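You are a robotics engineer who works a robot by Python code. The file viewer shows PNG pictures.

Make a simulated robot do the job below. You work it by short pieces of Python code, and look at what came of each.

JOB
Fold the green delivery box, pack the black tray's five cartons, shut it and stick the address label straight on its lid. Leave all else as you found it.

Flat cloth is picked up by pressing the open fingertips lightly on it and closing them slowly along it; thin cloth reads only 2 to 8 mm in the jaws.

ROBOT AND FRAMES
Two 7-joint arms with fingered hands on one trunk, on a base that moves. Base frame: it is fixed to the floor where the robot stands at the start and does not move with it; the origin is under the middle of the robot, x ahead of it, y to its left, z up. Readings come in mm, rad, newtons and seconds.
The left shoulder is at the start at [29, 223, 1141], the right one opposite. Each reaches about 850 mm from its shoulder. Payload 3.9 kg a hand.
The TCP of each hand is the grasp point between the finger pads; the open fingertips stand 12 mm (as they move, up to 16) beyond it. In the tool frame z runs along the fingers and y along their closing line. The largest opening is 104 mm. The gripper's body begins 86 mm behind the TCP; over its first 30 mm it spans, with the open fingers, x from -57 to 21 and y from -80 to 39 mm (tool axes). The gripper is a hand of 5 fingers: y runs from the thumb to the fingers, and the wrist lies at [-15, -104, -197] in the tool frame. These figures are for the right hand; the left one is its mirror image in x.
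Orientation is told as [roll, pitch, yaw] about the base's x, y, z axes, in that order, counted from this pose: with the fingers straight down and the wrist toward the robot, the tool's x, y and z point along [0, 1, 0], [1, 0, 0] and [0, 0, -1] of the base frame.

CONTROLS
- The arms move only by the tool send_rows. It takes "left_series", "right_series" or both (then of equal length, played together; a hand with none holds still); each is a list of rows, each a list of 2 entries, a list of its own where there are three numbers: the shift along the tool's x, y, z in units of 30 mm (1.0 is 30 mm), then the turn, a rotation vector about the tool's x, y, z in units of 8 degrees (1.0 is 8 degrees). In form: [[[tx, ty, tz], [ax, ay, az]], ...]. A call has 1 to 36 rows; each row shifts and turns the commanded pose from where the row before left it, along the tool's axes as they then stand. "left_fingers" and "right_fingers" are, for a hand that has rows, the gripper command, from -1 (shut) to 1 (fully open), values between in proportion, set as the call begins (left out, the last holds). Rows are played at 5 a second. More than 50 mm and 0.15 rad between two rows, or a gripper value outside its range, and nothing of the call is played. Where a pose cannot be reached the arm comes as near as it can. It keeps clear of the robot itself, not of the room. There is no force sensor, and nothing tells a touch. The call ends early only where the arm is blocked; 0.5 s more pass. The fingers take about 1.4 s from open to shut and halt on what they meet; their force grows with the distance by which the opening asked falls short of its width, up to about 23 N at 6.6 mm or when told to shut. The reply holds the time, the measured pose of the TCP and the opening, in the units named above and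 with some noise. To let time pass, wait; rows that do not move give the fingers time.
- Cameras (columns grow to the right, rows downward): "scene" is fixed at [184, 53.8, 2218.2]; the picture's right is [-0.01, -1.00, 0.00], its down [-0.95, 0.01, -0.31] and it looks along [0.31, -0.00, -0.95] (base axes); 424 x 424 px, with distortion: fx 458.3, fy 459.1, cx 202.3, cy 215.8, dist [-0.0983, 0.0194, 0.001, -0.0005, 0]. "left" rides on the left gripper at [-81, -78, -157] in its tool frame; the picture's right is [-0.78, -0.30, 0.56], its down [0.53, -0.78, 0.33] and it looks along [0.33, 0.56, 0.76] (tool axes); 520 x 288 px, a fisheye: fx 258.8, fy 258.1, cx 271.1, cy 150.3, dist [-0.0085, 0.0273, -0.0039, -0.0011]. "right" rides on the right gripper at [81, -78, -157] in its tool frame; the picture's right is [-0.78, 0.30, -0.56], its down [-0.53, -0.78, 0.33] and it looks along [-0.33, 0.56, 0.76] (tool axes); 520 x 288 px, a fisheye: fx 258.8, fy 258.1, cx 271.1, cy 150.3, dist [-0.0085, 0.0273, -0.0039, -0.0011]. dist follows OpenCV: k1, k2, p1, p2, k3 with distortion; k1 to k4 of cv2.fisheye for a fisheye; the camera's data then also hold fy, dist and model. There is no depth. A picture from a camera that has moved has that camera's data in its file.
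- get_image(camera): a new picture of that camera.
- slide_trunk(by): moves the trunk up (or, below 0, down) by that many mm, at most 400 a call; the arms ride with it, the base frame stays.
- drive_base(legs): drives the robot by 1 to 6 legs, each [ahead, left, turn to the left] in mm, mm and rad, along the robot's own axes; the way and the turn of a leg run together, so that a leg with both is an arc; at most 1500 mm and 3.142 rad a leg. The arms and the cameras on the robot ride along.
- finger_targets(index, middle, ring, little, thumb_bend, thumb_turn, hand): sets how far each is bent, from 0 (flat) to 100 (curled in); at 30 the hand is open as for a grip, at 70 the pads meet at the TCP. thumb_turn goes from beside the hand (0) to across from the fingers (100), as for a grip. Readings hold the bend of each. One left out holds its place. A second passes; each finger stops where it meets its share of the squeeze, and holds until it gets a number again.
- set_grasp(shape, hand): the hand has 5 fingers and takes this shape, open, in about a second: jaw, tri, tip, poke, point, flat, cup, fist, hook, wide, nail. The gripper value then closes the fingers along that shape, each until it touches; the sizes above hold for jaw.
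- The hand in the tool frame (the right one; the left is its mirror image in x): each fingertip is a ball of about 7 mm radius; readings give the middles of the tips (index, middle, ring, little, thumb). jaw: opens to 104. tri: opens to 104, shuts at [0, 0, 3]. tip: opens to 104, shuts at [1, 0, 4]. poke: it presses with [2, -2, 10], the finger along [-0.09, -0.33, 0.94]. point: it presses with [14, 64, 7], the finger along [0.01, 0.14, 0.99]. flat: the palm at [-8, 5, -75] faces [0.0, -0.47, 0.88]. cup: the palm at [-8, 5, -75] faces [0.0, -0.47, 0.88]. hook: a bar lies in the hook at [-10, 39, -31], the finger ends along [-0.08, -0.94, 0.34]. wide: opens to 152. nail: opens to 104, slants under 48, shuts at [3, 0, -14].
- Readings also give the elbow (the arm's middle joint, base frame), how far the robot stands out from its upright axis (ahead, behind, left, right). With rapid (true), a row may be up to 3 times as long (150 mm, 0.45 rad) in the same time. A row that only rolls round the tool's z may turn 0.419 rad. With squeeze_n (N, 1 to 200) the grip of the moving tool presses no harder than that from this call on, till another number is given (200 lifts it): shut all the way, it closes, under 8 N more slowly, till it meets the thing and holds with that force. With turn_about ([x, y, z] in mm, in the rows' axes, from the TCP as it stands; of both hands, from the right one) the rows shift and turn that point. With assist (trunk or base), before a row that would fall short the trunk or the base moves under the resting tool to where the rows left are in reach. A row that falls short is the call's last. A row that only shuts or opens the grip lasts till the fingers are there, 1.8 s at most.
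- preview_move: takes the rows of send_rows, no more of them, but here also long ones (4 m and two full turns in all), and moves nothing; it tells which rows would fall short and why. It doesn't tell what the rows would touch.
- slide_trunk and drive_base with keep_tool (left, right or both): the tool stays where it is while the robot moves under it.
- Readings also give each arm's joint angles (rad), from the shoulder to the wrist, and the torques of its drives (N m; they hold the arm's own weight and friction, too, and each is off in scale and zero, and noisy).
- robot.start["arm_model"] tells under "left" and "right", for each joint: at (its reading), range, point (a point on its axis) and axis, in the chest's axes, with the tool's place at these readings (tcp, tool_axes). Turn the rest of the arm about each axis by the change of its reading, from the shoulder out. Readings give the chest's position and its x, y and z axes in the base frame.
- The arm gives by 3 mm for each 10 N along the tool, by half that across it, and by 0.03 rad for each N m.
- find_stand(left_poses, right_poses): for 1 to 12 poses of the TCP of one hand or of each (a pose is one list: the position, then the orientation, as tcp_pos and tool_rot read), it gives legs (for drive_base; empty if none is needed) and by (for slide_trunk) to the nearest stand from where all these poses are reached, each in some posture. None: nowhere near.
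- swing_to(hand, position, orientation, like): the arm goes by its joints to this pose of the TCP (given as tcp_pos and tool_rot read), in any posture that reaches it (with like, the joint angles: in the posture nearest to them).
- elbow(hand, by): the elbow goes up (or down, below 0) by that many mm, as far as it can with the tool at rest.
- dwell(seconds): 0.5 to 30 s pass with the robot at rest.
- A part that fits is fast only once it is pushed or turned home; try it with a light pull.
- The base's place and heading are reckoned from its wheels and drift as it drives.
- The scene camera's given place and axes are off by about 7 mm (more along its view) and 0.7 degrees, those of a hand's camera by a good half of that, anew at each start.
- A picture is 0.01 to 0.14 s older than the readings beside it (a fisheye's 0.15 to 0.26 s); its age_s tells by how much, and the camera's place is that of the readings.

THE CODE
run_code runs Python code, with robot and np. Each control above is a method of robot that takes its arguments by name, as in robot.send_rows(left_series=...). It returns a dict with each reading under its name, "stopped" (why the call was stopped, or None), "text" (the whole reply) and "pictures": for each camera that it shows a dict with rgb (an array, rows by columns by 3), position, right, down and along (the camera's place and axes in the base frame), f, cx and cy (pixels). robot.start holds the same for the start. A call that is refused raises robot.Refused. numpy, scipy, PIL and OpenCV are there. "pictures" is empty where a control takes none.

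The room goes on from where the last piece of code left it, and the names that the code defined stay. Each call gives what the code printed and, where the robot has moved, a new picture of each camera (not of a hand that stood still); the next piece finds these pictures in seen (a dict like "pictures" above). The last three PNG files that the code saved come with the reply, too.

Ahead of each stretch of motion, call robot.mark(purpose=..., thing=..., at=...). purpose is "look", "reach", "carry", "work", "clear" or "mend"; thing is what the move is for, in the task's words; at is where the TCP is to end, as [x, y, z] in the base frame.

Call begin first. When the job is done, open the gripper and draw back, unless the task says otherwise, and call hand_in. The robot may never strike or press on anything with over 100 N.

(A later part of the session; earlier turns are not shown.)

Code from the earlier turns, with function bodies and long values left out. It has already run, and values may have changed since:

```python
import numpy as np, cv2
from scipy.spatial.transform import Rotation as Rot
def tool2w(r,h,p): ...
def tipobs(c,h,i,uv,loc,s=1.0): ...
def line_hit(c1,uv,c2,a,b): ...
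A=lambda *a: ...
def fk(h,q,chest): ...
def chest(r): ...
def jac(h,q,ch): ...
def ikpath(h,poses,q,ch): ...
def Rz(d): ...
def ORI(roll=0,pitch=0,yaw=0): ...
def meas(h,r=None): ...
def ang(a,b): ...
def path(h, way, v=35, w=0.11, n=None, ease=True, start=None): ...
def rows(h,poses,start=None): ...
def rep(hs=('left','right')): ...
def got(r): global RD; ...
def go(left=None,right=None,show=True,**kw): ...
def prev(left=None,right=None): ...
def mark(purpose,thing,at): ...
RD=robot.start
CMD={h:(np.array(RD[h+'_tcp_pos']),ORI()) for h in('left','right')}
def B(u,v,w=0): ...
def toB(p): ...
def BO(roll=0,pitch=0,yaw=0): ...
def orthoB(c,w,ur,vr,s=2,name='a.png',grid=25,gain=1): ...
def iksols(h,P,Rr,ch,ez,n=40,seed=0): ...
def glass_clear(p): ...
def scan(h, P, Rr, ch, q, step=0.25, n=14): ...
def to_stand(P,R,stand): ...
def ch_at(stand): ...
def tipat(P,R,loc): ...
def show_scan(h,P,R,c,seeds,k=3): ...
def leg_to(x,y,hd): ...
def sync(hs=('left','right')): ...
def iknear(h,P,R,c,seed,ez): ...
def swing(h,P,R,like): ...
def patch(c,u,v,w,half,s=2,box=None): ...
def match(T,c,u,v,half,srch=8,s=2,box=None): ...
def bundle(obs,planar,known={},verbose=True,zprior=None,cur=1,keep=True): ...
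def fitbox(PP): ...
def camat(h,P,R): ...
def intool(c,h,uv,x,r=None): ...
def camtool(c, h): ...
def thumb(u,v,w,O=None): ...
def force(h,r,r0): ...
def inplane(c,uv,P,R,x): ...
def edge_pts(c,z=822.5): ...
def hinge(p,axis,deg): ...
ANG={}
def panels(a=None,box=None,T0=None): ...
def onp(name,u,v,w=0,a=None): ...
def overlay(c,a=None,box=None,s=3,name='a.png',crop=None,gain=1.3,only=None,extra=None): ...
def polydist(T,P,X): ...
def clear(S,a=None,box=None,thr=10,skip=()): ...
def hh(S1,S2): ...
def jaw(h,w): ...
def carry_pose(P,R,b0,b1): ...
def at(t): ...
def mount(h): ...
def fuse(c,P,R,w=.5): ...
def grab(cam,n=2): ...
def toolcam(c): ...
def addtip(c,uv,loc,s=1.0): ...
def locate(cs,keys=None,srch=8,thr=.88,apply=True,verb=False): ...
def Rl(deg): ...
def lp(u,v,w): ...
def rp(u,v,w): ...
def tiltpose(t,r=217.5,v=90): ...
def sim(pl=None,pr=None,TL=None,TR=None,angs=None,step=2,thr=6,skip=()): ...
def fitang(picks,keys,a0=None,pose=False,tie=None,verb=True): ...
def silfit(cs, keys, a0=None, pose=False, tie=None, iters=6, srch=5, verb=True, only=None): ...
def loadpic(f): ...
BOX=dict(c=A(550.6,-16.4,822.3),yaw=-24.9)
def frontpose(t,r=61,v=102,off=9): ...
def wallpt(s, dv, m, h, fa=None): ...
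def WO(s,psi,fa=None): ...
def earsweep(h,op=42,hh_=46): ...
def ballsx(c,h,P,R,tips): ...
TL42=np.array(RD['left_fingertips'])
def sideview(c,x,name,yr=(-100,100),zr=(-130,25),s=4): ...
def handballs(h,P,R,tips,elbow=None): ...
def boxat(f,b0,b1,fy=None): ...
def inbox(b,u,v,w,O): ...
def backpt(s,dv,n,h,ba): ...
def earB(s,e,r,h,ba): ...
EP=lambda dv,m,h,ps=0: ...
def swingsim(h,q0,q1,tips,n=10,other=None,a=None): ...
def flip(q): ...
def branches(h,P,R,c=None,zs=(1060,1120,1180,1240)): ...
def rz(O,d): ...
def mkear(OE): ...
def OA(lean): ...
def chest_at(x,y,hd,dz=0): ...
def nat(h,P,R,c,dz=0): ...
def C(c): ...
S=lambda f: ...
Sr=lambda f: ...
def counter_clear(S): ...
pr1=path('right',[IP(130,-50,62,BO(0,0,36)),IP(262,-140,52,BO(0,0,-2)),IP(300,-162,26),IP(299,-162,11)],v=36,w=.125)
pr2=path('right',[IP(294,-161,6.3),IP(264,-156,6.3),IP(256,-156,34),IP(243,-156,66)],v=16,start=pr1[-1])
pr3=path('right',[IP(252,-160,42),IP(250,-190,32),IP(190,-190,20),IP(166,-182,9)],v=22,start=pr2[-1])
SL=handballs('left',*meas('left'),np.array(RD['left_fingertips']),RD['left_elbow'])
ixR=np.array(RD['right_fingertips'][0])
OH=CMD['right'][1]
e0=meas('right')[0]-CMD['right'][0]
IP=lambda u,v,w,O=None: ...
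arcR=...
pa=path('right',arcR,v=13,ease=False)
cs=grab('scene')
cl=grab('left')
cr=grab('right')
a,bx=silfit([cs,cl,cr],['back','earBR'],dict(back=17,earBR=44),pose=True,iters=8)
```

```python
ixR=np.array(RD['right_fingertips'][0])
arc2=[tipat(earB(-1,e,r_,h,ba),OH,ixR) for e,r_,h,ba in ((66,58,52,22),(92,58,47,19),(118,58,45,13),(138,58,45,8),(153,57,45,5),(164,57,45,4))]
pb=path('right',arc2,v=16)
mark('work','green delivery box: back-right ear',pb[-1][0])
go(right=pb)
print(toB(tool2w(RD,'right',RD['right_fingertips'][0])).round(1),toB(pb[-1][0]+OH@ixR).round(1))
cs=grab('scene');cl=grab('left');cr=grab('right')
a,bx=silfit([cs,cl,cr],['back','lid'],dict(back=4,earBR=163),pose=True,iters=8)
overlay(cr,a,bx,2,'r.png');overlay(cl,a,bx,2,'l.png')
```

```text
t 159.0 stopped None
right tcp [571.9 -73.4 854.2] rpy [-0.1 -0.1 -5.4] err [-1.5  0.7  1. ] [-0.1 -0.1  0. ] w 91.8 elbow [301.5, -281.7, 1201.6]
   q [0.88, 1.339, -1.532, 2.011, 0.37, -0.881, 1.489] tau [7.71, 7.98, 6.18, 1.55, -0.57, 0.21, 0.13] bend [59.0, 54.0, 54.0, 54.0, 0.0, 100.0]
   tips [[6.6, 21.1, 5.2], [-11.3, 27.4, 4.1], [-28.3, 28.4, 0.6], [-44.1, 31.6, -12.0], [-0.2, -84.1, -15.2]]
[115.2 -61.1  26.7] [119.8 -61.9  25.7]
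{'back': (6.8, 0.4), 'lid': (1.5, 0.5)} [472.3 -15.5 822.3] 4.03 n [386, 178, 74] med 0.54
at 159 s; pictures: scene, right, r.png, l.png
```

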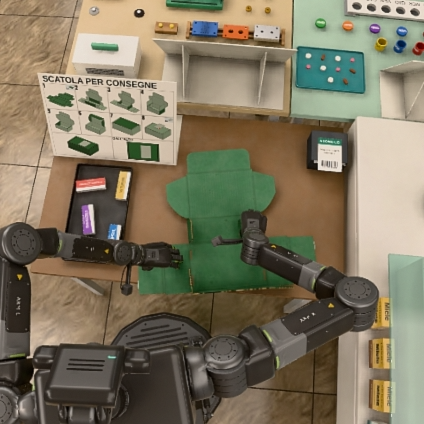

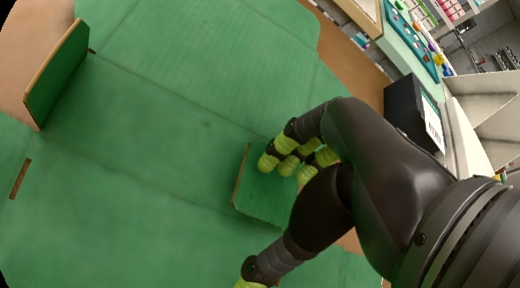

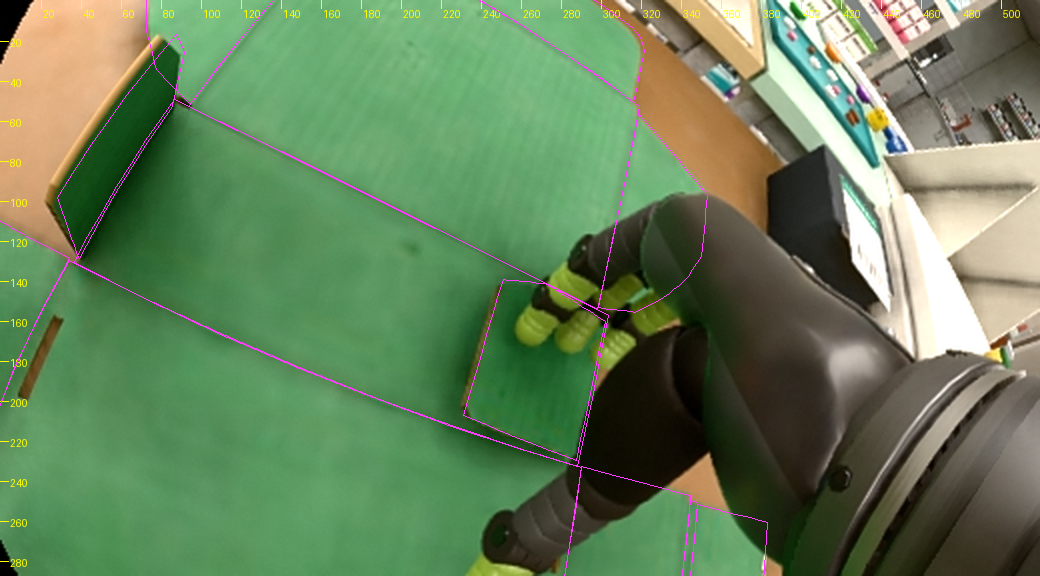

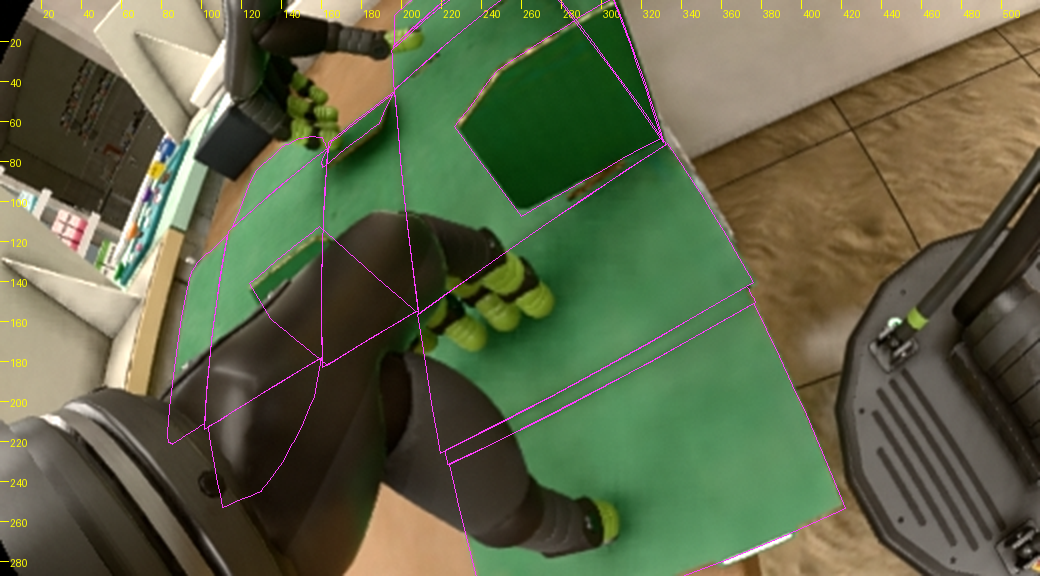

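```python
BOX.update(c=A(472.5,-15.8,822.3),yaw=4.08);ANG.update(back=7,lid=0,earBL=97,earBR=90)
T42R=TL42*A(-1,1,1);ix=T42R[0]
EPR=lambda dv,m,h,ps=0,fa=87: tipat(wallpt(-1,dv,m,h),WO(-1,ps,fa),ix)
way=[tipat(earB(-1,140,58,46,7),OH,ix),tipat(earB(-1,110,60,46,8),OH,ix),tipat(earB(-1,72,64,44,9),OH,ix),tipat(B(30,-165,98),BO(0,0,-6),ix),EPR(56,-2,102),EPR(58,-42,78),EPR(58,-46,24)]
p1=path('right',way,v=32)
p2=path('right',[EPR(58,-30,20),EPR(54,-8,19),EPR(43,12,20),EPR(28,25,21,1,86),EPR(6,36,27,3,85),EPR(-16,45,37,5,83),EPR(-38,48,42,7,82)],v=15,start=way[-1])
al=p1+p2;print(len(p1),len(p2))
c4=chest(RD);o=ikpath('right',al,RD['right_joint angles'],c4)
for i in range(0,len(o),2):
    Sx=handballs('right',*al[i],T42R,o[i][2]);print(i,o[i][0].round(2),round(o[i][1]),o[i][2].round(),counter_clear(Sx),clear(Sx,dict(earBR=150 if i<2 else 120 if i<4 else 90),thr=8),hh(Sx,SL))
prev(right=al);
```

```text
16 13
0 [ 0.9   1.39 -1.53  2.04  0.41 -0.86  1.45] 0 [ 289. -287. 1216.] (97, 'fore') earBR/indexT:5 cam-palm:160
2 [ 0.92  1.5  -1.51  2.04  0.5  -0.78  1.36] 0 [ 263. -298. 1239.] (105, 'fore')  cam-palm:201
4 [ 0.91  1.59 -1.52  1.99  0.56 -0.64  1.27] 0 [ 241. -305. 1256.] (115, 'fore')  cam-palm:238
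6 [ 0.89  1.82 -1.56  2.16  0.53 -0.53  1.24] 0 [ 182. -310. 1303.] (140, 'fore')  cam-palm:274
8 [ 0.98  2.01 -1.79  2.26  0.3  -0.38  1.31] 0 [ 124. -302. 1327.] (134, 'fore')  indexT-middle1:301
10 [ 1.12  2.21 -2.03  2.31  0.11 -0.23  1.27] 0 [  56. -283. 1334.] (116, 'wrist')  index2-middle1:317
12 [ 1.26  2.32 -2.25  2.28 -0.   -0.15  1.21] 0 [  14. -266. 1316.] (105, 'wrist')  index1-middle1:331
14 [ 1.44  2.29 -2.43  2.19 -0.06 -0.17  1.18] 0 [  13. -270. 1276.] (99, 'fore')  index1-middle1:326
16 [ 1.55  2.24 -2.52  2.13 -0.07 -0.19  1.19] 0 [  27. -278. 1251.] (91, 'fore') earFR/middle1:-5 earFR/middle2:-4 earFR/index1:7 earFR/index2:8 index1-middle1:320
18 [ 1.56  2.18 -2.51  2.13 -0.04 -0.24  1.21] 0 [  46. -286. 1248.] (90, 'fore') earFR/index1:-9 earFR/index2:-8 earFR/middle2:-8 earFR/middle1:-1 earFR/middleT:8 index1-middle1:311
20 [ 1.58  2.11 -2.5   2.15  0.   -0.31  1.23] 0 [  68. -294. 1246.] (92, 'fore') earFR/indexT:0 earFR/middleT:0 earFR/index2:4 earFR/ringT:4 earFR/middle2:8 index1-middle1:295
22 [ 1.61  2.05 -2.54  2.2  -0.11 -0.42  1.38] 0 [  88. -300. 1241.] (97, 'fore')  index1-middle1:270
24 [ 1.55  1.95 -2.54  2.28 -0.27 -0.58  1.63] 0 [ 119. -307. 1249.] (102, 'fore') front/thumb:4 earFR/thumb:4 index1-middle1:246
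26 [ 1.49  1.86 -2.54  2.35 -0.37 -0.72  1.78] 0 [ 145. -311. 1253.] (106, 'fore') front/thumb:0 front/thumbT:4 index2-middle1:226
28 [ 1.44  1.77 -2.54  2.4  -0.41 -0.86  1.9 ] 0 [ 176. -312. 1254.] (107, 'fore') front/thumb:-2 front/thumbT:2 index2-middle1:209
29 rows: every row is in reach
right fingertips at the last pose, as now bent (base frame): [[432.0, -92.0, 872.0], [438.0, -110.0, 874.0], [437.0, -127.0, 877.0], [438.0, -142.0, 889.0], [325.0, -94.0, 877.0]]
at 159 s; pictures: scene
```

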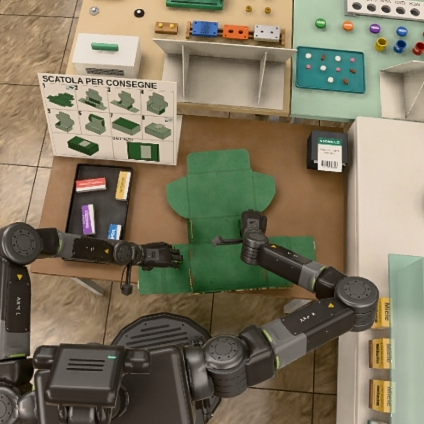

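```python
mark('reach','green delivery box: front-right ear',p1[-1][0])
go(right=p1,right_fingers=2*42/152-1)
print([toB(tool2w(RD,'right',t)).round(1) for t in RD['right_fingertips']],RD['right_shape'])
cs=grab('scene');cl=grab('left');cr=grab('right')
a,bx=silfit([cs,cl,cr],['back','front','earBR','earFR'],dict(back=6,earBR=90),pose=True,iters=8)
overlay(cr,a,bx,2,'r.png');overlay(cl,a,bx,2,'l.png')
```

```text
t 163.1 stopped None
right tcp [ 330.1 -204.8  838.6] rpy [-0.1 -3.   4. ] err [-1.2 -0.5  0.4] [-0.1  0.  -0.1] w 40.7 elbow [22.2, -275.6, 1259.0]
   q [1.515, 2.262, -2.517, 2.147, -0.194, -0.19, 1.299] tau [-4.37, 1.36, 4.75, 2.33, -0.07, 0.1, 0.15] bend [54.0, 54.0, 54.0, 54.0, 55.0, 100.0]
   tips [[6.5, 28.1, 3.9], [-11.3, 27.4, 4.1], [-28.3, 28.4, 0.6], [-44.1, 31.6, -12.0], [-0.8, -29.1, 2.7]]
[array([-127.2, -171.9,   13.9]), array([-127.9, -189.7,   13.6]), array([-127.1, -206.7,   17.2]), array([-124.6, -222.5,   30. ]), array([-184.4, -179.2,   12.1])] wide
{'back': (8.0, 0.1), 'front': (80.0, 0.4), 'earBR': (86.7, 0.9), 'earFR': (0.4, 1.3)} [472.  -15.6 822.3] 3.99 n [472, 179, 70] med 0.54
at 163 s; pictures: scene, right, r.png, l.png
```

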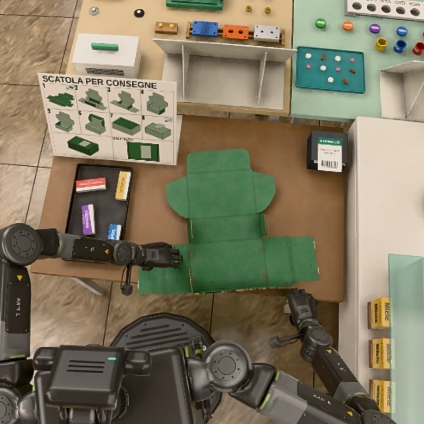

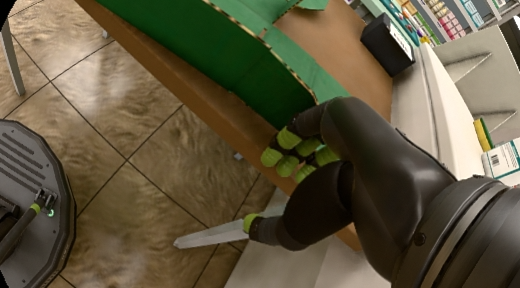

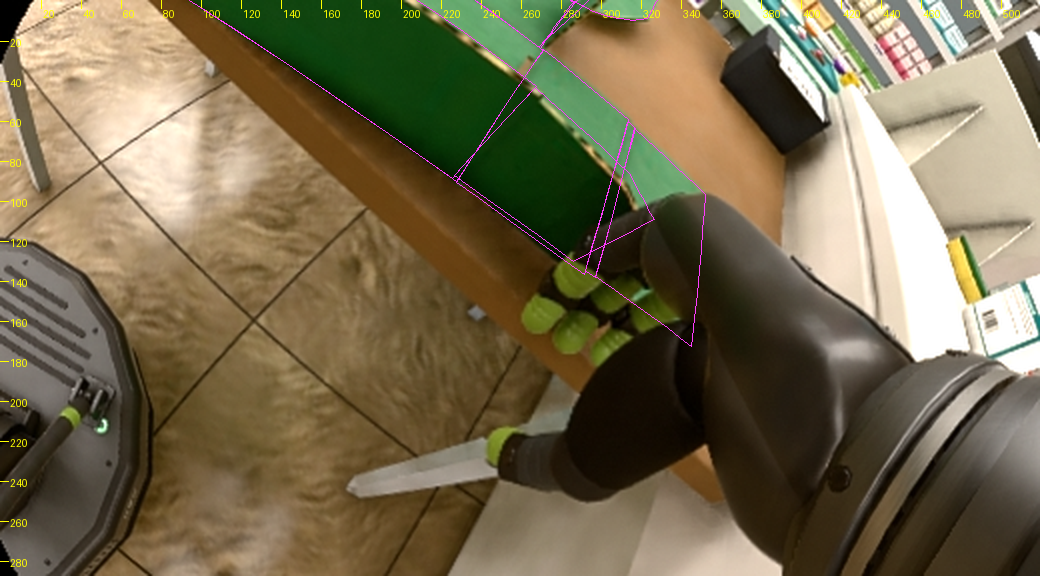

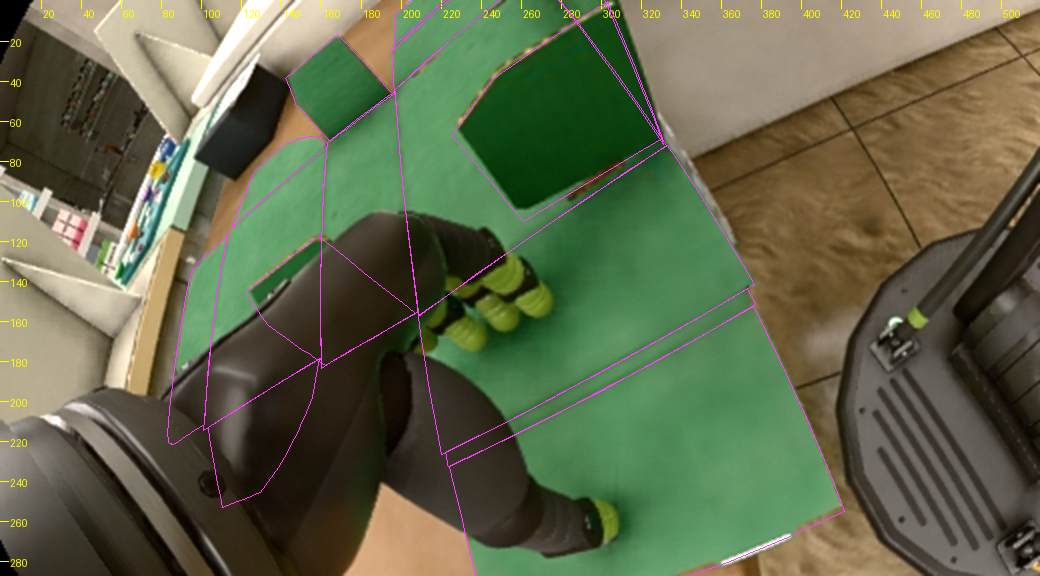

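```python
BOX.update(bx);ANG.update(back=7.5,earBR=87)
p2=path('right',[EPR(58,-30,20),EPR(54,-8,19),EPR(43,12,20),EPR(28,25,21,1,86),EPR(6,36,27,3,85),EPR(-16,45,38,5,83),EPR(-38,48,44,7,82)],v=16)
mark('work','green delivery box: front-right ear',p2[-1][0])
go(right=p2)
cs=grab('scene');cl=grab('left');cr=grab('right')
a,bx=silfit([cs,cl,cr],['back','front','earFR'],dict(front=80,earFR=134),pose=True,iters=8)
overlay(cr,a,bx,2,'r.png');overlay(cl,a,bx,2,'l.png')
```

```text
t 166.8 stopped None
right tcp [411.3 -97.2 875.7] rpy [ 0.9 -8.1 -2.9] err [0.8 1.5 0.9] [-0.1 -0.2  0.1] w 42.1 elbow [179.3, -312.5, 1259.3]
   q [1.475, 1.766, -2.581, 2.403, -0.424, -0.878, 1.895] tau [2.09, 1.5, 4.17, 3.29, -0.68, -0.16, 0.15] bend [53.0, 54.0, 54.0, 54.0, 52.0, 100.0]
   tips [[6.5, 28.1, 3.9], [-11.3, 27.4, 4.1], [-28.3, 28.4, 0.6], [-44.1, 31.6, -12.0], [0.1, -30.1, 3.4]]
{'back': (8.7, 0.1), 'front': (77.0, 0.2), 'earFR': (142.3, 1.8)} [474.3 -18.3 822.3] 4.5 n [393, 178, 138] med 0.68
at 167 s; pictures: scene, right, r.png, l.png
```

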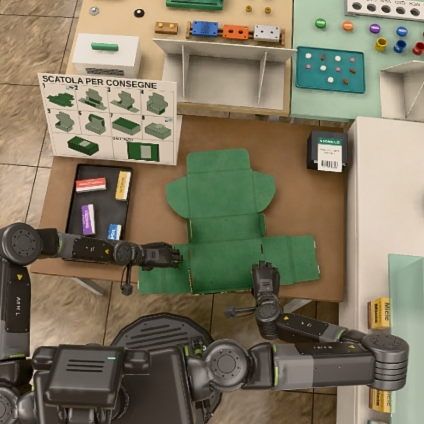

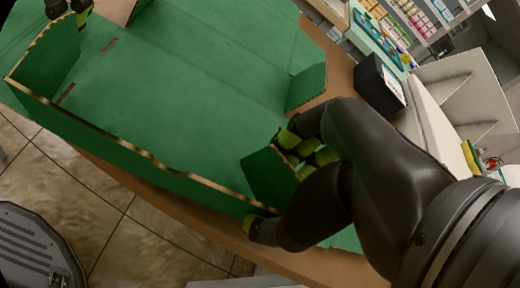

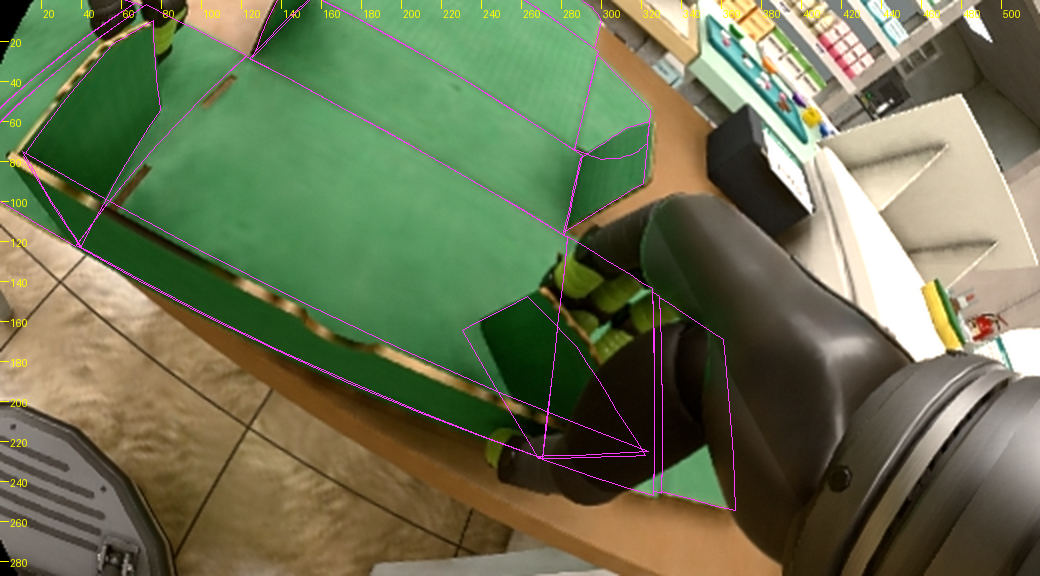

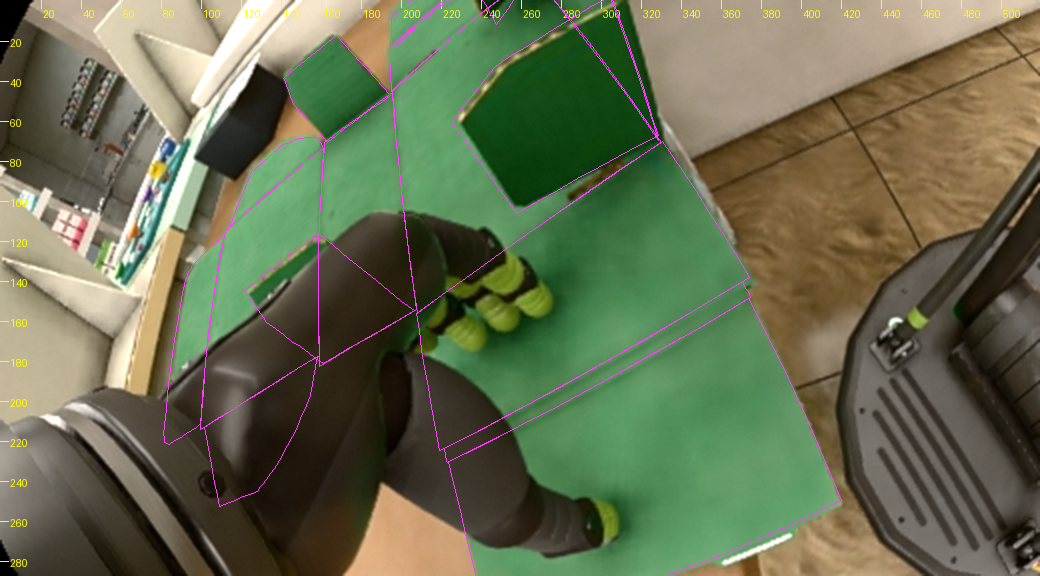

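```python
BOX.update(c=A(473.5,-17,822.3),yaw=4.3)
P,R=CMD['right'];tg=(P-14*R[:,1],R)
mark('work','green delivery box: front-right ear',tg[0])
go(right=path('right',[tg],n=5,ease=False),right_fingers=-0.93,squeeze_n=14)
cs=grab('scene');cl=grab('left');cr=grab('right')
a,bx=silfit([cs,cl,cr],['back','front','earFR'],dict(front=79,earFR=162),pose=True,iters=8)
overlay(cr,a,bx,2,'r.png')
```

```text
t 168.4 stopped None
right tcp [395.8 -96.5 872.5] rpy [ 0.9 -8.1 -2.9] err [-0.9  1.4 -0.3] [-0.1 -0.2  0.1] w 24.1 elbow [187.0, -312.6, 1262.4]
   q [1.316, 1.737, -2.505, 2.414, -0.513, -0.918, 1.988] tau [1.94, 3.65, 3.52, 3.18, -0.79, -0.53, 0.15] bend [63.0, 66.0, 66.0, 65.0, 59.0, 100.0]
   tips [[6.2, 17.0, 3.1], [-11.0, 14.0, 3.3], [-26.9, 14.3, -0.1], [-42.2, 15.7, -12.4], [-0.3, -18.3, 2.0]]
{'back': (8.0, 0.1), 'front': (76.1, 0.4), 'earFR': (163.5, 1.2)} [473.3 -16.8 822.3] 4.28 n [374, 186, 123] med 0.5
at 169 s; pictures: scene, right, r.png
```

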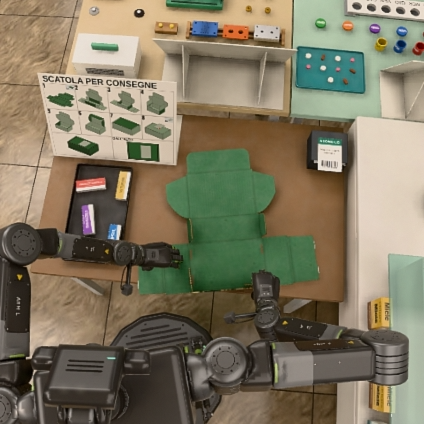

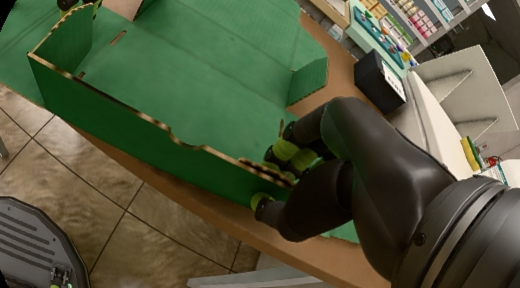

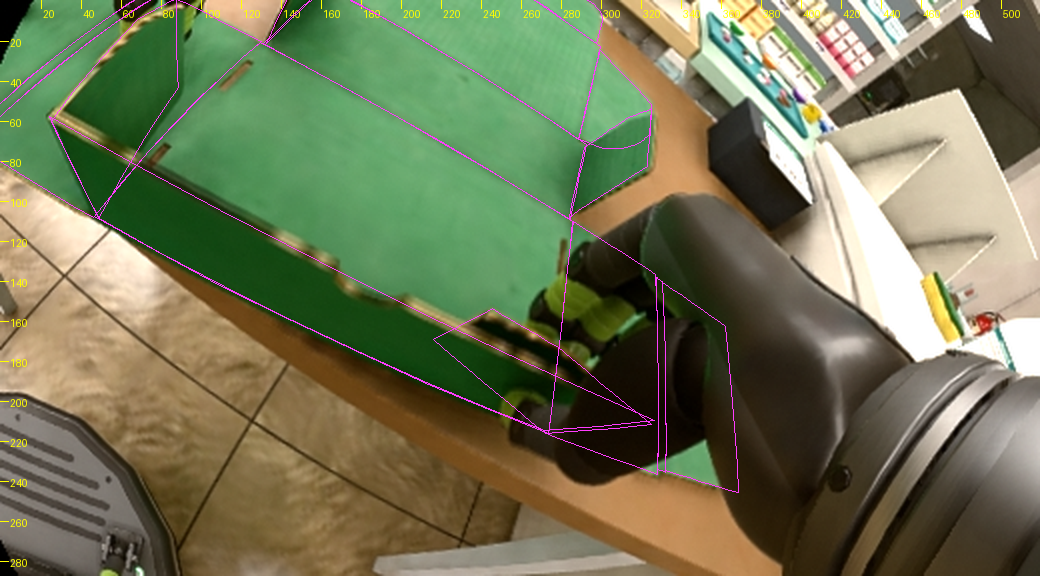

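```python
ANG.update(earFR=86,front=78,back=7.5);BOX.update(c=A(473.3,-16.8,822.3),yaw=4.28)
P,R=CMD['right']
a0=(P+6*R[:,1],R);a1=(P+9*R[:,1]+A(0,-8,6),R)
GA=(backpt(-1,1.5,55,36,7.5),OA(-18))
way=[(B(-64,-108,78),BO(0,-8,2)),(B(-25,-122,116),BO(0,-3,26)),(B(65,-118,122),Rz(BOX['yaw'])@Rot.from_euler('y',8,degrees=True).as_matrix()@ORI(0,0,72)),(GA[0]-42*GA[1][:,2],GA[1]),GA]
p1=[a0,a1]+path('right',way,v=36,w=.125,start=a1)
def apose(t,lam,dr=0,dv=0):
    r=np.hypot(55,36);k=(r-dr)/r;return (backpt(-1,dv,55*k,36*k,t),OA(lam))
RA=[apose(*x) for x in ((16,-10,2.5,1),(32,6,4,0),(50,22,4,0),(70,28,4,0),(86,30,3,0))]
p2=path('right',RA,v=12,w=.09,start=GA)
al=p1+p2;print(len(p1),len(p2),toB(GA[0]).round(),toB(RA[-1][0]).round())
c4=chest(RD);o=ikpath('right',al,RD['right_joint angles'],c4)
for i in list(range(0,len(o),2))+[len(o)-1]:
    if i<len(p1): Sx=handballs('right',*al[i],T42R,o[i][2]);aa=dict(earFR=140 if i<3 else 86)
    else:
        q=toB(al[i][0]);Sx=handballs('right',*al[i],jaw('right',2),o[i][2]);aa=dict(back=np.degrees(np.arctan2(q[2]+.8,q[0]-76.5))-56.8,earBR=90)
    print(i,o[i][0].round(2),round(o[i][1]),o[i][2].round(),counter_clear(Sx),clear(Sx,aa,thr=10,skip=('earBR',) if i>=len(p1) else ()),hh(Sx,SL))
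prev(right=al);
```

```text
21 14 [ 105. -116.   58.] [  27. -114.   37.]
0 [ 1.33  1.73 -2.49  2.4  -0.48 -0.9   1.98] 0 [ 187. -312. 1263.] (116, 'fore') earFR/indexT:-5 earFR/index2:-2 earFR/middleT:5 front/thumb:8 index2-middle1:210
2 [ 1.27  1.87 -2.32  2.37 -0.41 -0.68  1.82] 0 [ 145. -312. 1280.] (128, 'fore') front/thumb:0 front/thumbT:2 index2-middle1:229
4 [ 1.14  1.93 -2.08  2.33 -0.28 -0.42  1.64] 0 [ 132. -309. 1302.] (133, 'fore') earFR/thumbT:-3 front/thumbT:-1 earFR/middleT:1 front/thumb:6 earFR/thumb:6 earFR/indexT:9 indexT-middle1:238
6 [ 0.79  1.93 -1.66  2.26 -0.05 -0.2   1.44] 0 [ 156. -306. 1337.] (143, 'fore')  indexT-middle1:241
8 [ 0.28  1.94 -1.14  2.14 -0.01  0.03  1.41] 0 [ 206. -296. 1368.] (137, 'wrist')  index2-middle1:240
10 [-0.12  1.95 -0.73  1.97 -0.15  0.28  1.5 ] 0 [ 252. -284. 1376.] (130, 'wrist')  index2-middle1:235
12 [-0.46  1.95 -0.34  1.79 -0.27  0.55  1.52] 0 [ 292. -274. 1365.] (137, 'wrist')  index2-middle1:230
14 [-0.82  2.03  0.01  1.57 -0.23  0.8   1.41] 0 [ 340. -253. 1354.] (165, 'wrist')  middle1-middle1:228
16 [-1.12  2.34  0.01  1.25  0.15  1.11  1.1 ] 5 [ 422. -180. 1350.] (208, 'wrist')  middle1-middle1:229
18 [-1.12  2.39 -0.    1.25  0.13  1.1   1.07] 39 [ 430. -167. 1355.] (203, 'wrist')  middle1-ring1:227
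20 [-1.12  2.34 -0.    1.36  0.11  0.95  1.03] 55 [ 423. -179. 1351.] (177, 'wrist')  middle1-middle1:213
22 [-1.12  2.31 -0.    1.38  0.13  0.91  0.94] 39 [ 418. -187. 1347.] (178, 'wrist')  middle1-middle1:220
24 [-1.12  2.27  0.    1.41  0.17  0.86  0.81] 21 [ 410. -197. 1343.] (177, 'wrist')  middle1-middle1:216
26 [-1.12  2.2   0.    1.45  0.24  0.8   0.63] 2 [ 398. -213. 1336.] (169, 'wrist')  middle1-middle1:211
28 [-1.01  2.03 -0.01  1.6   0.19  0.62  0.45] 0 [ 355. -250. 1331.] (142, 'wrist')  middle1-middle1:207
30 [-0.88  1.87 -0.08  1.7   0.14  0.5   0.31] 0 [ 310. -278. 1315.] (125, 'fore')  middle1-middle1:204
32 [-0.76  1.76 -0.19  1.75  0.11  0.45  0.2 ] 0 [ 280. -293. 1298.] (112, 'fore')  middle1-middle1:200
34 [-0.71  1.7  -0.25  1.77  0.11  0.43  0.13] 0 [ 267. -298. 1286.] (104, 'fore')  middle1-middle1:199
34 [-0.71  1.7  -0.25  1.77  0.11  0.43  0.13] 0 [ 267. -298. 1286.] (104, 'fore')  middle1-middle1:199
35 rows: every row is in reach
right fingertips at the last pose, as now bent (base frame): [[503.0, -118.0, 856.0], [518.0, -118.0, 863.0], [530.0, -116.0, 874.0], [537.0, -115.0, 892.0], [508.0, -139.0, 859.0]]
at 169 s; pictures: scene
```

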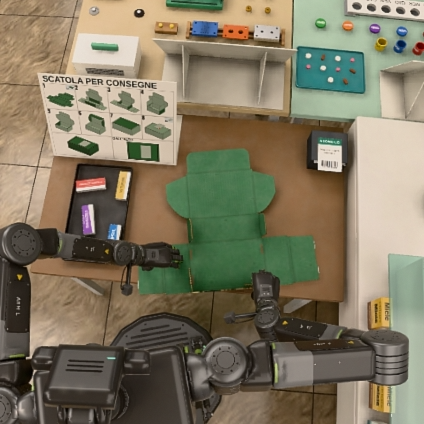

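```python
def OL_(lean,yaw): return Rz(BOX['yaw'])@Rot.from_euler('y',-lean,degrees=True).as_matrix()@ORI(0,0,yaw)
cands={
'A':[(B(-62,-106,80),OL_(4,-4)),(B(-25,-108,106),OL_(-4,0)),(B(40,-112,110),OL_(-12,22)),(B(95,-116,108),OL_(-18,62)),(GA[0]-36*GA[1][:,2],GA[1]),GA],
'B':[(B(-60,-100,80),OL_(0,-6)),(B(-25,-100,104),OL_(-14,-4)),(B(40,-106,108),OL_(-20,16)),(B(95,-116,106),OL_(-20,60)),(GA[0]-36*GA[1][:,2],GA[1]),GA],
'C':[(B(-60,-100,80),OL_(0,0)),(B(-25,-100,104),OL_(-16,14)),(B(40,-106,108),OL_(-22,40)),(B(95,-116,106),OL_(-20,74)),(GA[0]-36*GA[1][:,2],GA[1]),GA]}
for k,way in cands.items():
    p1=[a0,a1]+path('right',way,v=36,w=.125,start=a1);o=ikpath('right',p1+p2,RD['right_joint angles'],c4)
    print(k,len(p1),round(max(x[1] for x in o)))
    for i in (3,6,9,12,15,len(p1)-1,len(o)-1): print('   ',i,o[i][0].round(2),o[i][2].round())
```

```text
A 22 0
    3 [ 1.16  1.88 -2.03  2.38  0.05 -0.63  1.51] [ 149. -311. 1294.]
    6 [ 1.09  1.75 -1.64  2.19  0.93 -0.66  0.75] [ 195. -312. 1286.]
    9 [ 1.14  1.59 -1.56  1.9   1.58 -0.73 -0.07] [ 240. -305. 1264.]
    12 [ 1.15  1.41 -1.51  1.57  1.98 -0.98 -0.71] [ 291. -289. 1242.]
    15 [ 1.15  1.23 -1.46  1.25  2.15 -1.28 -1.16] [ 341. -261. 1219.]
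    21 [ 1.09  0.99 -1.46  0.86  2.19 -1.53 -1.65] [ 390. -213. 1180.]
    35 [ 0.81  1.6  -1.64  1.77  2.83 -0.45 -2.67] [ 236. -306. 1260.]
B 23 0
    3 [ 1.21  1.84 -2.06  2.39  0.16 -0.72  1.48] [ 159. -312. 1285.]
    6 [ 1.25  1.7  -1.76  2.25  0.92 -0.91  0.94] [ 206. -311. 1273.]
    9 [ 1.31  1.54 -1.7   1.91  1.46 -0.88  0.22] [ 256. -301. 1259.]
    12 [ 1.29  1.42 -1.66  1.62  1.89 -0.95 -0.47] [ 292. -289. 1248.]
    15 [ 1.25  1.27 -1.6   1.32  2.15 -1.18 -1.01] [ 334. -267. 1232.]
    22 [ 1.14  0.99 -1.56  0.86  2.26 -1.51 -1.67] [ 393. -212. 1187.]
    36 [ 0.85  1.6  -1.68  1.77  2.83 -0.45 -2.67] [ 236. -306. 1260.]
C 22 0
    3 [ 1.18  1.86 -2.09  2.38  0.   -0.63  1.52] [ 153. -312. 1289.]
    6 [ 1.02  1.79 -1.65  2.27  0.92 -0.65  0.74] [ 182. -312. 1295.]
    9 [ 1.09  1.63 -1.53  1.99  1.56 -0.81  0.03] [ 228. -308. 1270.]
    12 [ 1.12  1.43 -1.48  1.62  1.96 -1.04 -0.62] [ 286. -291. 1242.]
    15 [ 1.12  1.25 -1.43  1.3   2.13 -1.29 -1.1 ] [ 333. -266. 1219.]
    21 [ 1.07  0.99 -1.42  0.86  2.17 -1.54 -1.64] [ 389. -212. 1177.]
    35 [ 0.8   1.6  -1.63  1.77  2.83 -0.45 -2.67] [ 236. -306. 1260.]
at 169 s; pictures: none, as the robot has not moved
```

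```python
p1=[a0,a1]+path('right',cands['A'],v=36,w=.125,start=a1)
for i in range(0,8): print(i,clear(handballs('right',*p1[i],T42R),dict(earFR=140 if i<3 else 86),thr=6))
r=prev(right=p1)
if 'every row is in reach' in r['text']:
    mark('reach','green delivery box: back-right ear',GA[0])
    go(right=p1,right_fingers=2*44/152-1,squeeze_n=200)
    cs=grab('scene');cl=grab('left');cr=grab('right')
    a,bx=silfit([cs,cl,cr],['back','front','earBR','earFR'],pose=True,iters=8)
    overlay(cr,a,bx,2,'r.png');overlay(cl,a,bx,2,'l.png')
```

```text
0 earFR/indexT:-5 earFR/index2:-2 earFR/middleT:5
1 earFR/indexT:4 front/thumb:5
2 front/thumb:-3 front/thumbT:-2
3 earFR/middleT:0 front/thumbT:4 earFR/thumbT:6
4 
5 
6 
7 
22 rows: every row is in reach
right fingertips at the last pose, as now bent (base frame): [[579.0, -114.0, 881.0], [595.0, -114.0, 875.0], [611.0, -112.0, 873.0], [629.0, -109.0, 880.0], [586.0, -135.0, 881.0]]
t 174.9 stopped None
right tcp [ 586.7 -124.8  882.6] rpy [17.9  0.2 94.4] err [ 0.  -0.2  1.9] [-0.2 -0.1  0.1] w 45.2 elbow [380.5, -212.1, 1156.9]
   q [0.944, 0.993, -1.161, 0.916, 2.019, -1.59, -1.576] tau [12.31, 8.88, 5.85, 0.96, 0.77, -0.32, 0.13] bend [53.0, 53.0, 53.0, 54.0, 52.0, 100.0]
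   tips [[5.9, 28.6, 3.6], [-11.0, 27.9, 4.2], [-27.1, 28.5, 1.1], [-41.1, 31.2, -13.6], [-0.1, -30.6, 3.5]]
{'back': (8.0, 0.1), 'front': (80.4, 0.4), 'earBR': (84.4, 0.3), 'earFR': (83.9, 0.4)} [473.1 -17.1 822.3] 4.17 n [402, 169, 184] med 0.5
at 175 s; pictures: scene, right, r.png, l.png
```

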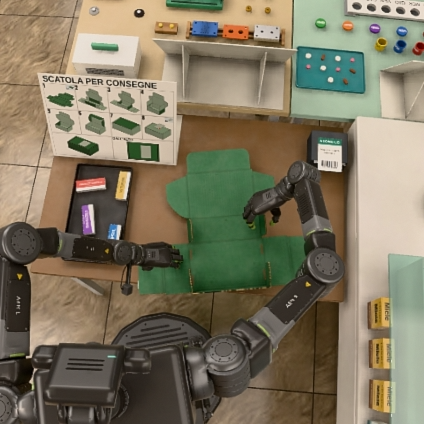

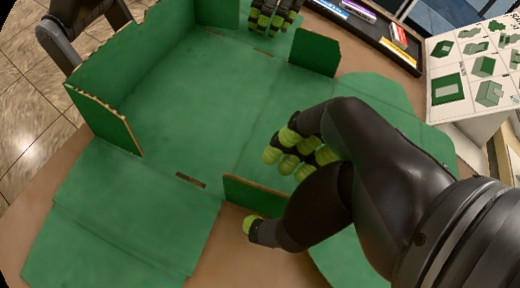

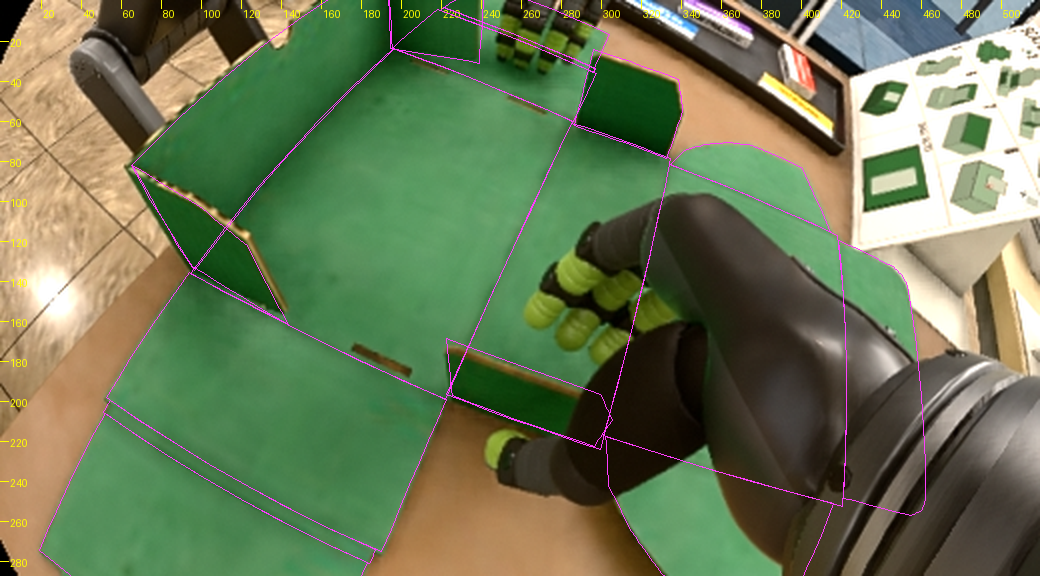

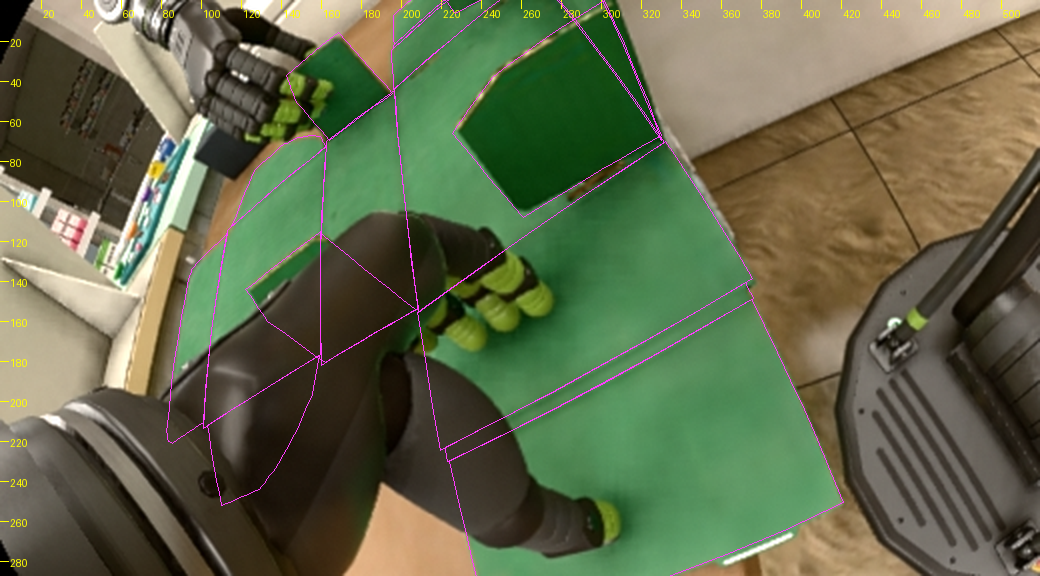

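```python
BOX.update(c=A(473.2,-17,822.3),yaw=4.2);ANG.update(back=8,earFR=85)
mark('work','green delivery box: back wall',apose(86,24,3,-3)[0])
go(right=[CMD['right']],right_fingers=-1,squeeze_n=11)
RG=RD
if RD['right_width']<6:
    RA=[apose(*x) for x in ((16,-11,2,0),(32,4,4,-2),(52,18,4,-3))]
    go(right=path('right',RA,v=12,w=.1,ease=False))
    cs=grab('scene');cl=grab('left');cr=grab('right')
    a,bx=silfit([cs,cl,cr],['back','lid'],dict(back=52,earBR=90),pose=True,iters=8,srch=6)
    overlay(cr,a,bx,2,'r.png');overlay(cl,a,bx,2,'l.png')
```

```text
t 177.2 stopped None
right tcp [ 586.7 -124.6  882.7] rpy [17.9  0.2 94.4] err [0. 0. 2.] [-0.2 -0.1  0.1] w 0.3 elbow [380.5, -212.1, 1156.9]
   q [0.944, 0.993, -1.161, 0.916, 2.019, -1.592, -1.576] tau [12.43, 8.51, 5.58, 0.67, 0.6, -0.37, 0.1] bend [71.0, 71.0, 71.0, 72.0, 68.0, 100.0]
   tips [[6.4, 3.9, 3.0], [-11.5, 3.4, 4.9], [-27.8, 3.8, 1.0], [-42.6, 2.8, -12.2], [0.3, -9.8, 3.2]]
t 179.3 stopped None
right tcp [ 538.9 -122.1  884.2] rpy [-18.5   0.5  94.4] err [1.1 2.  4.3] [-0.4 -0.5  0.2] w 0.0 elbow [252.6, -303.7, 1242.5]
   q [0.546, 1.525, -1.126, 1.695, 2.314, -0.709, -1.983] tau [2.32, 12.56, 2.75, -0.19, 0.07, -0.86, 0.34] bend [71.0, 71.0, 71.0, 72.0, 69.0, 100.0]
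   tips [[6.4, 3.9, 3.0], [-10.6, 4.1, 4.0], [-26.8, 3.1, -0.3], [-43.2, 2.4, -11.9], [-0.7, -8.9, 2.8]]
{'back': (48.7, 0.6), 'lid': (-0.3, 0.9)} [473.2 -16.3 822.3] 4.17 n [359, 114, 120] med 0.64
at 179 s; pictures: scene, right, r.png, l.png
```

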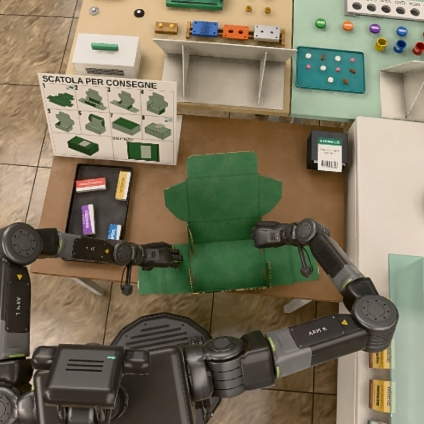

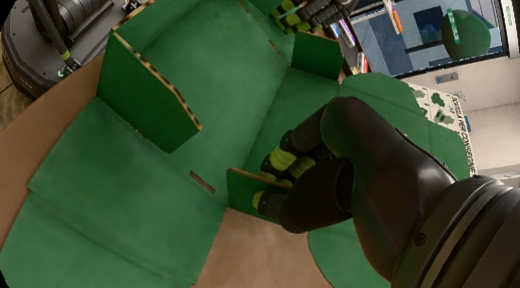

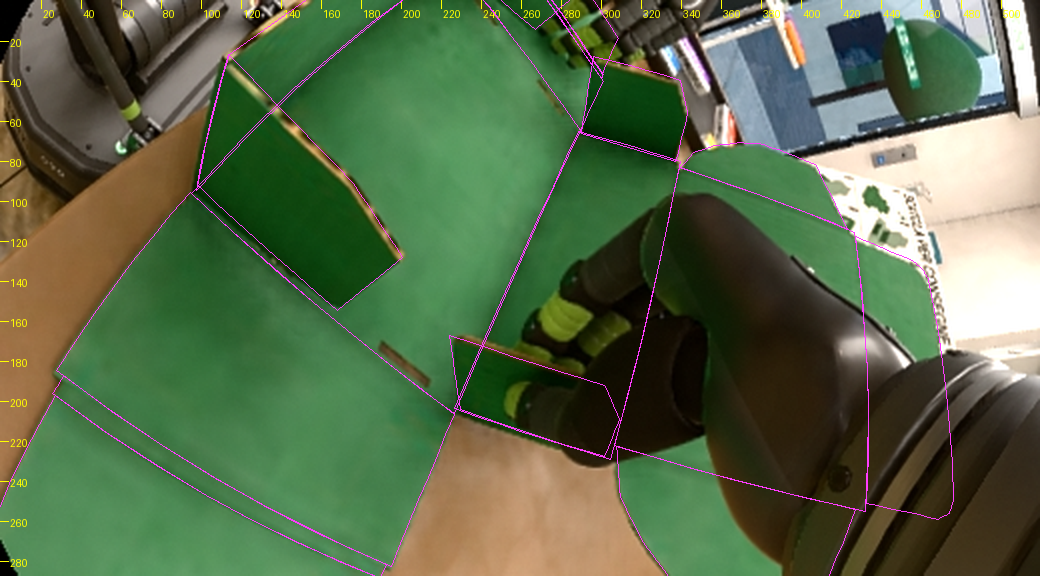

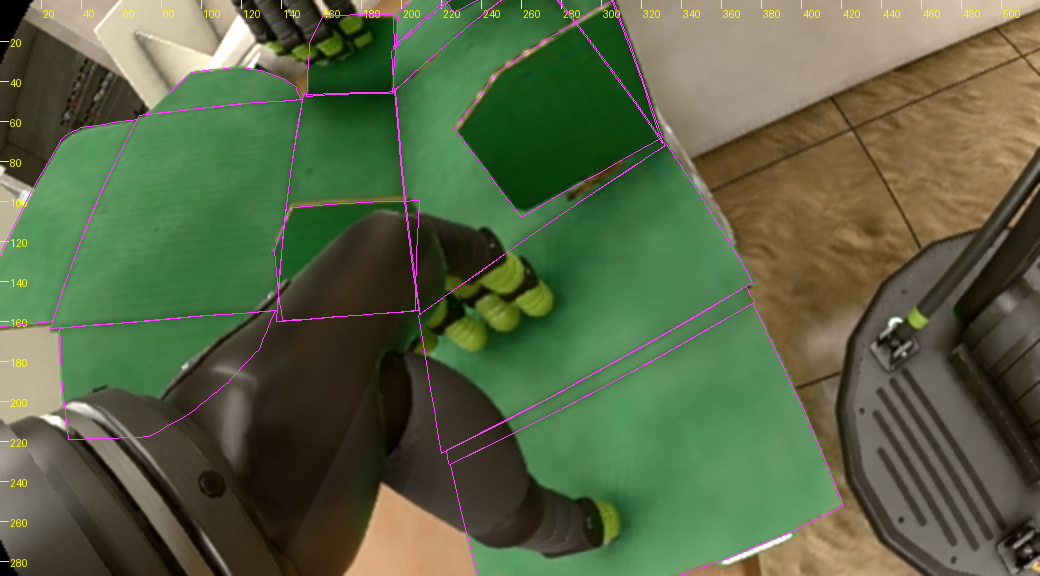

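```python
RA=[apose(*x) for x in ((72,23,3,-2.5),(92,24,3,-2))]
mark('work','green delivery box: back wall',RA[-1][0])
go(right=path('right',RA,v=10,w=.1,ease=False))
cs=grab('scene');cl=grab('left');cr=grab('right')
a,bx=silfit([cs,cl,cr],['back','lid','earBL'],dict(back=87,earBR=90),pose=True,iters=8,srch=6)
overlay(cr,a,bx,2,'r.png');overlay(cl,a,bx,2,'l.png')
```

```text
t 180.7 stopped None
right tcp [ 503.1 -126.4  857.2] rpy [-24.3   0.3  94.4] err [-1.1  1.1  3.2] [-0.3 -0.3  0.2] w 0.0 elbow [240.9, -306.5, 1261.0]
   q [0.431, 1.595, -1.222, 1.778, 2.616, -0.492, -2.384] tau [2.54, 13.36, 3.2, -1.2, 0.13, 0.1, 0.34] bend [71.0, 71.0, 71.0, 72.0, 69.0, 100.0]
   tips [[6.4, 3.9, 3.0], [-11.0, 3.2, 3.3], [-28.1, 3.4, 0.0], [-42.7, 2.8, -11.9], [-0.7, -8.9, 2.8]]
{'back': (84.7, 0.4), 'lid': (5.6, 0.6), 'earBL': (101.0, 0.8)} [471.8 -17.6 822.3] 3.85 n [208, 68, 56] med 0.54
at 181 s; pictures: scene, right, r.png, l.png
```

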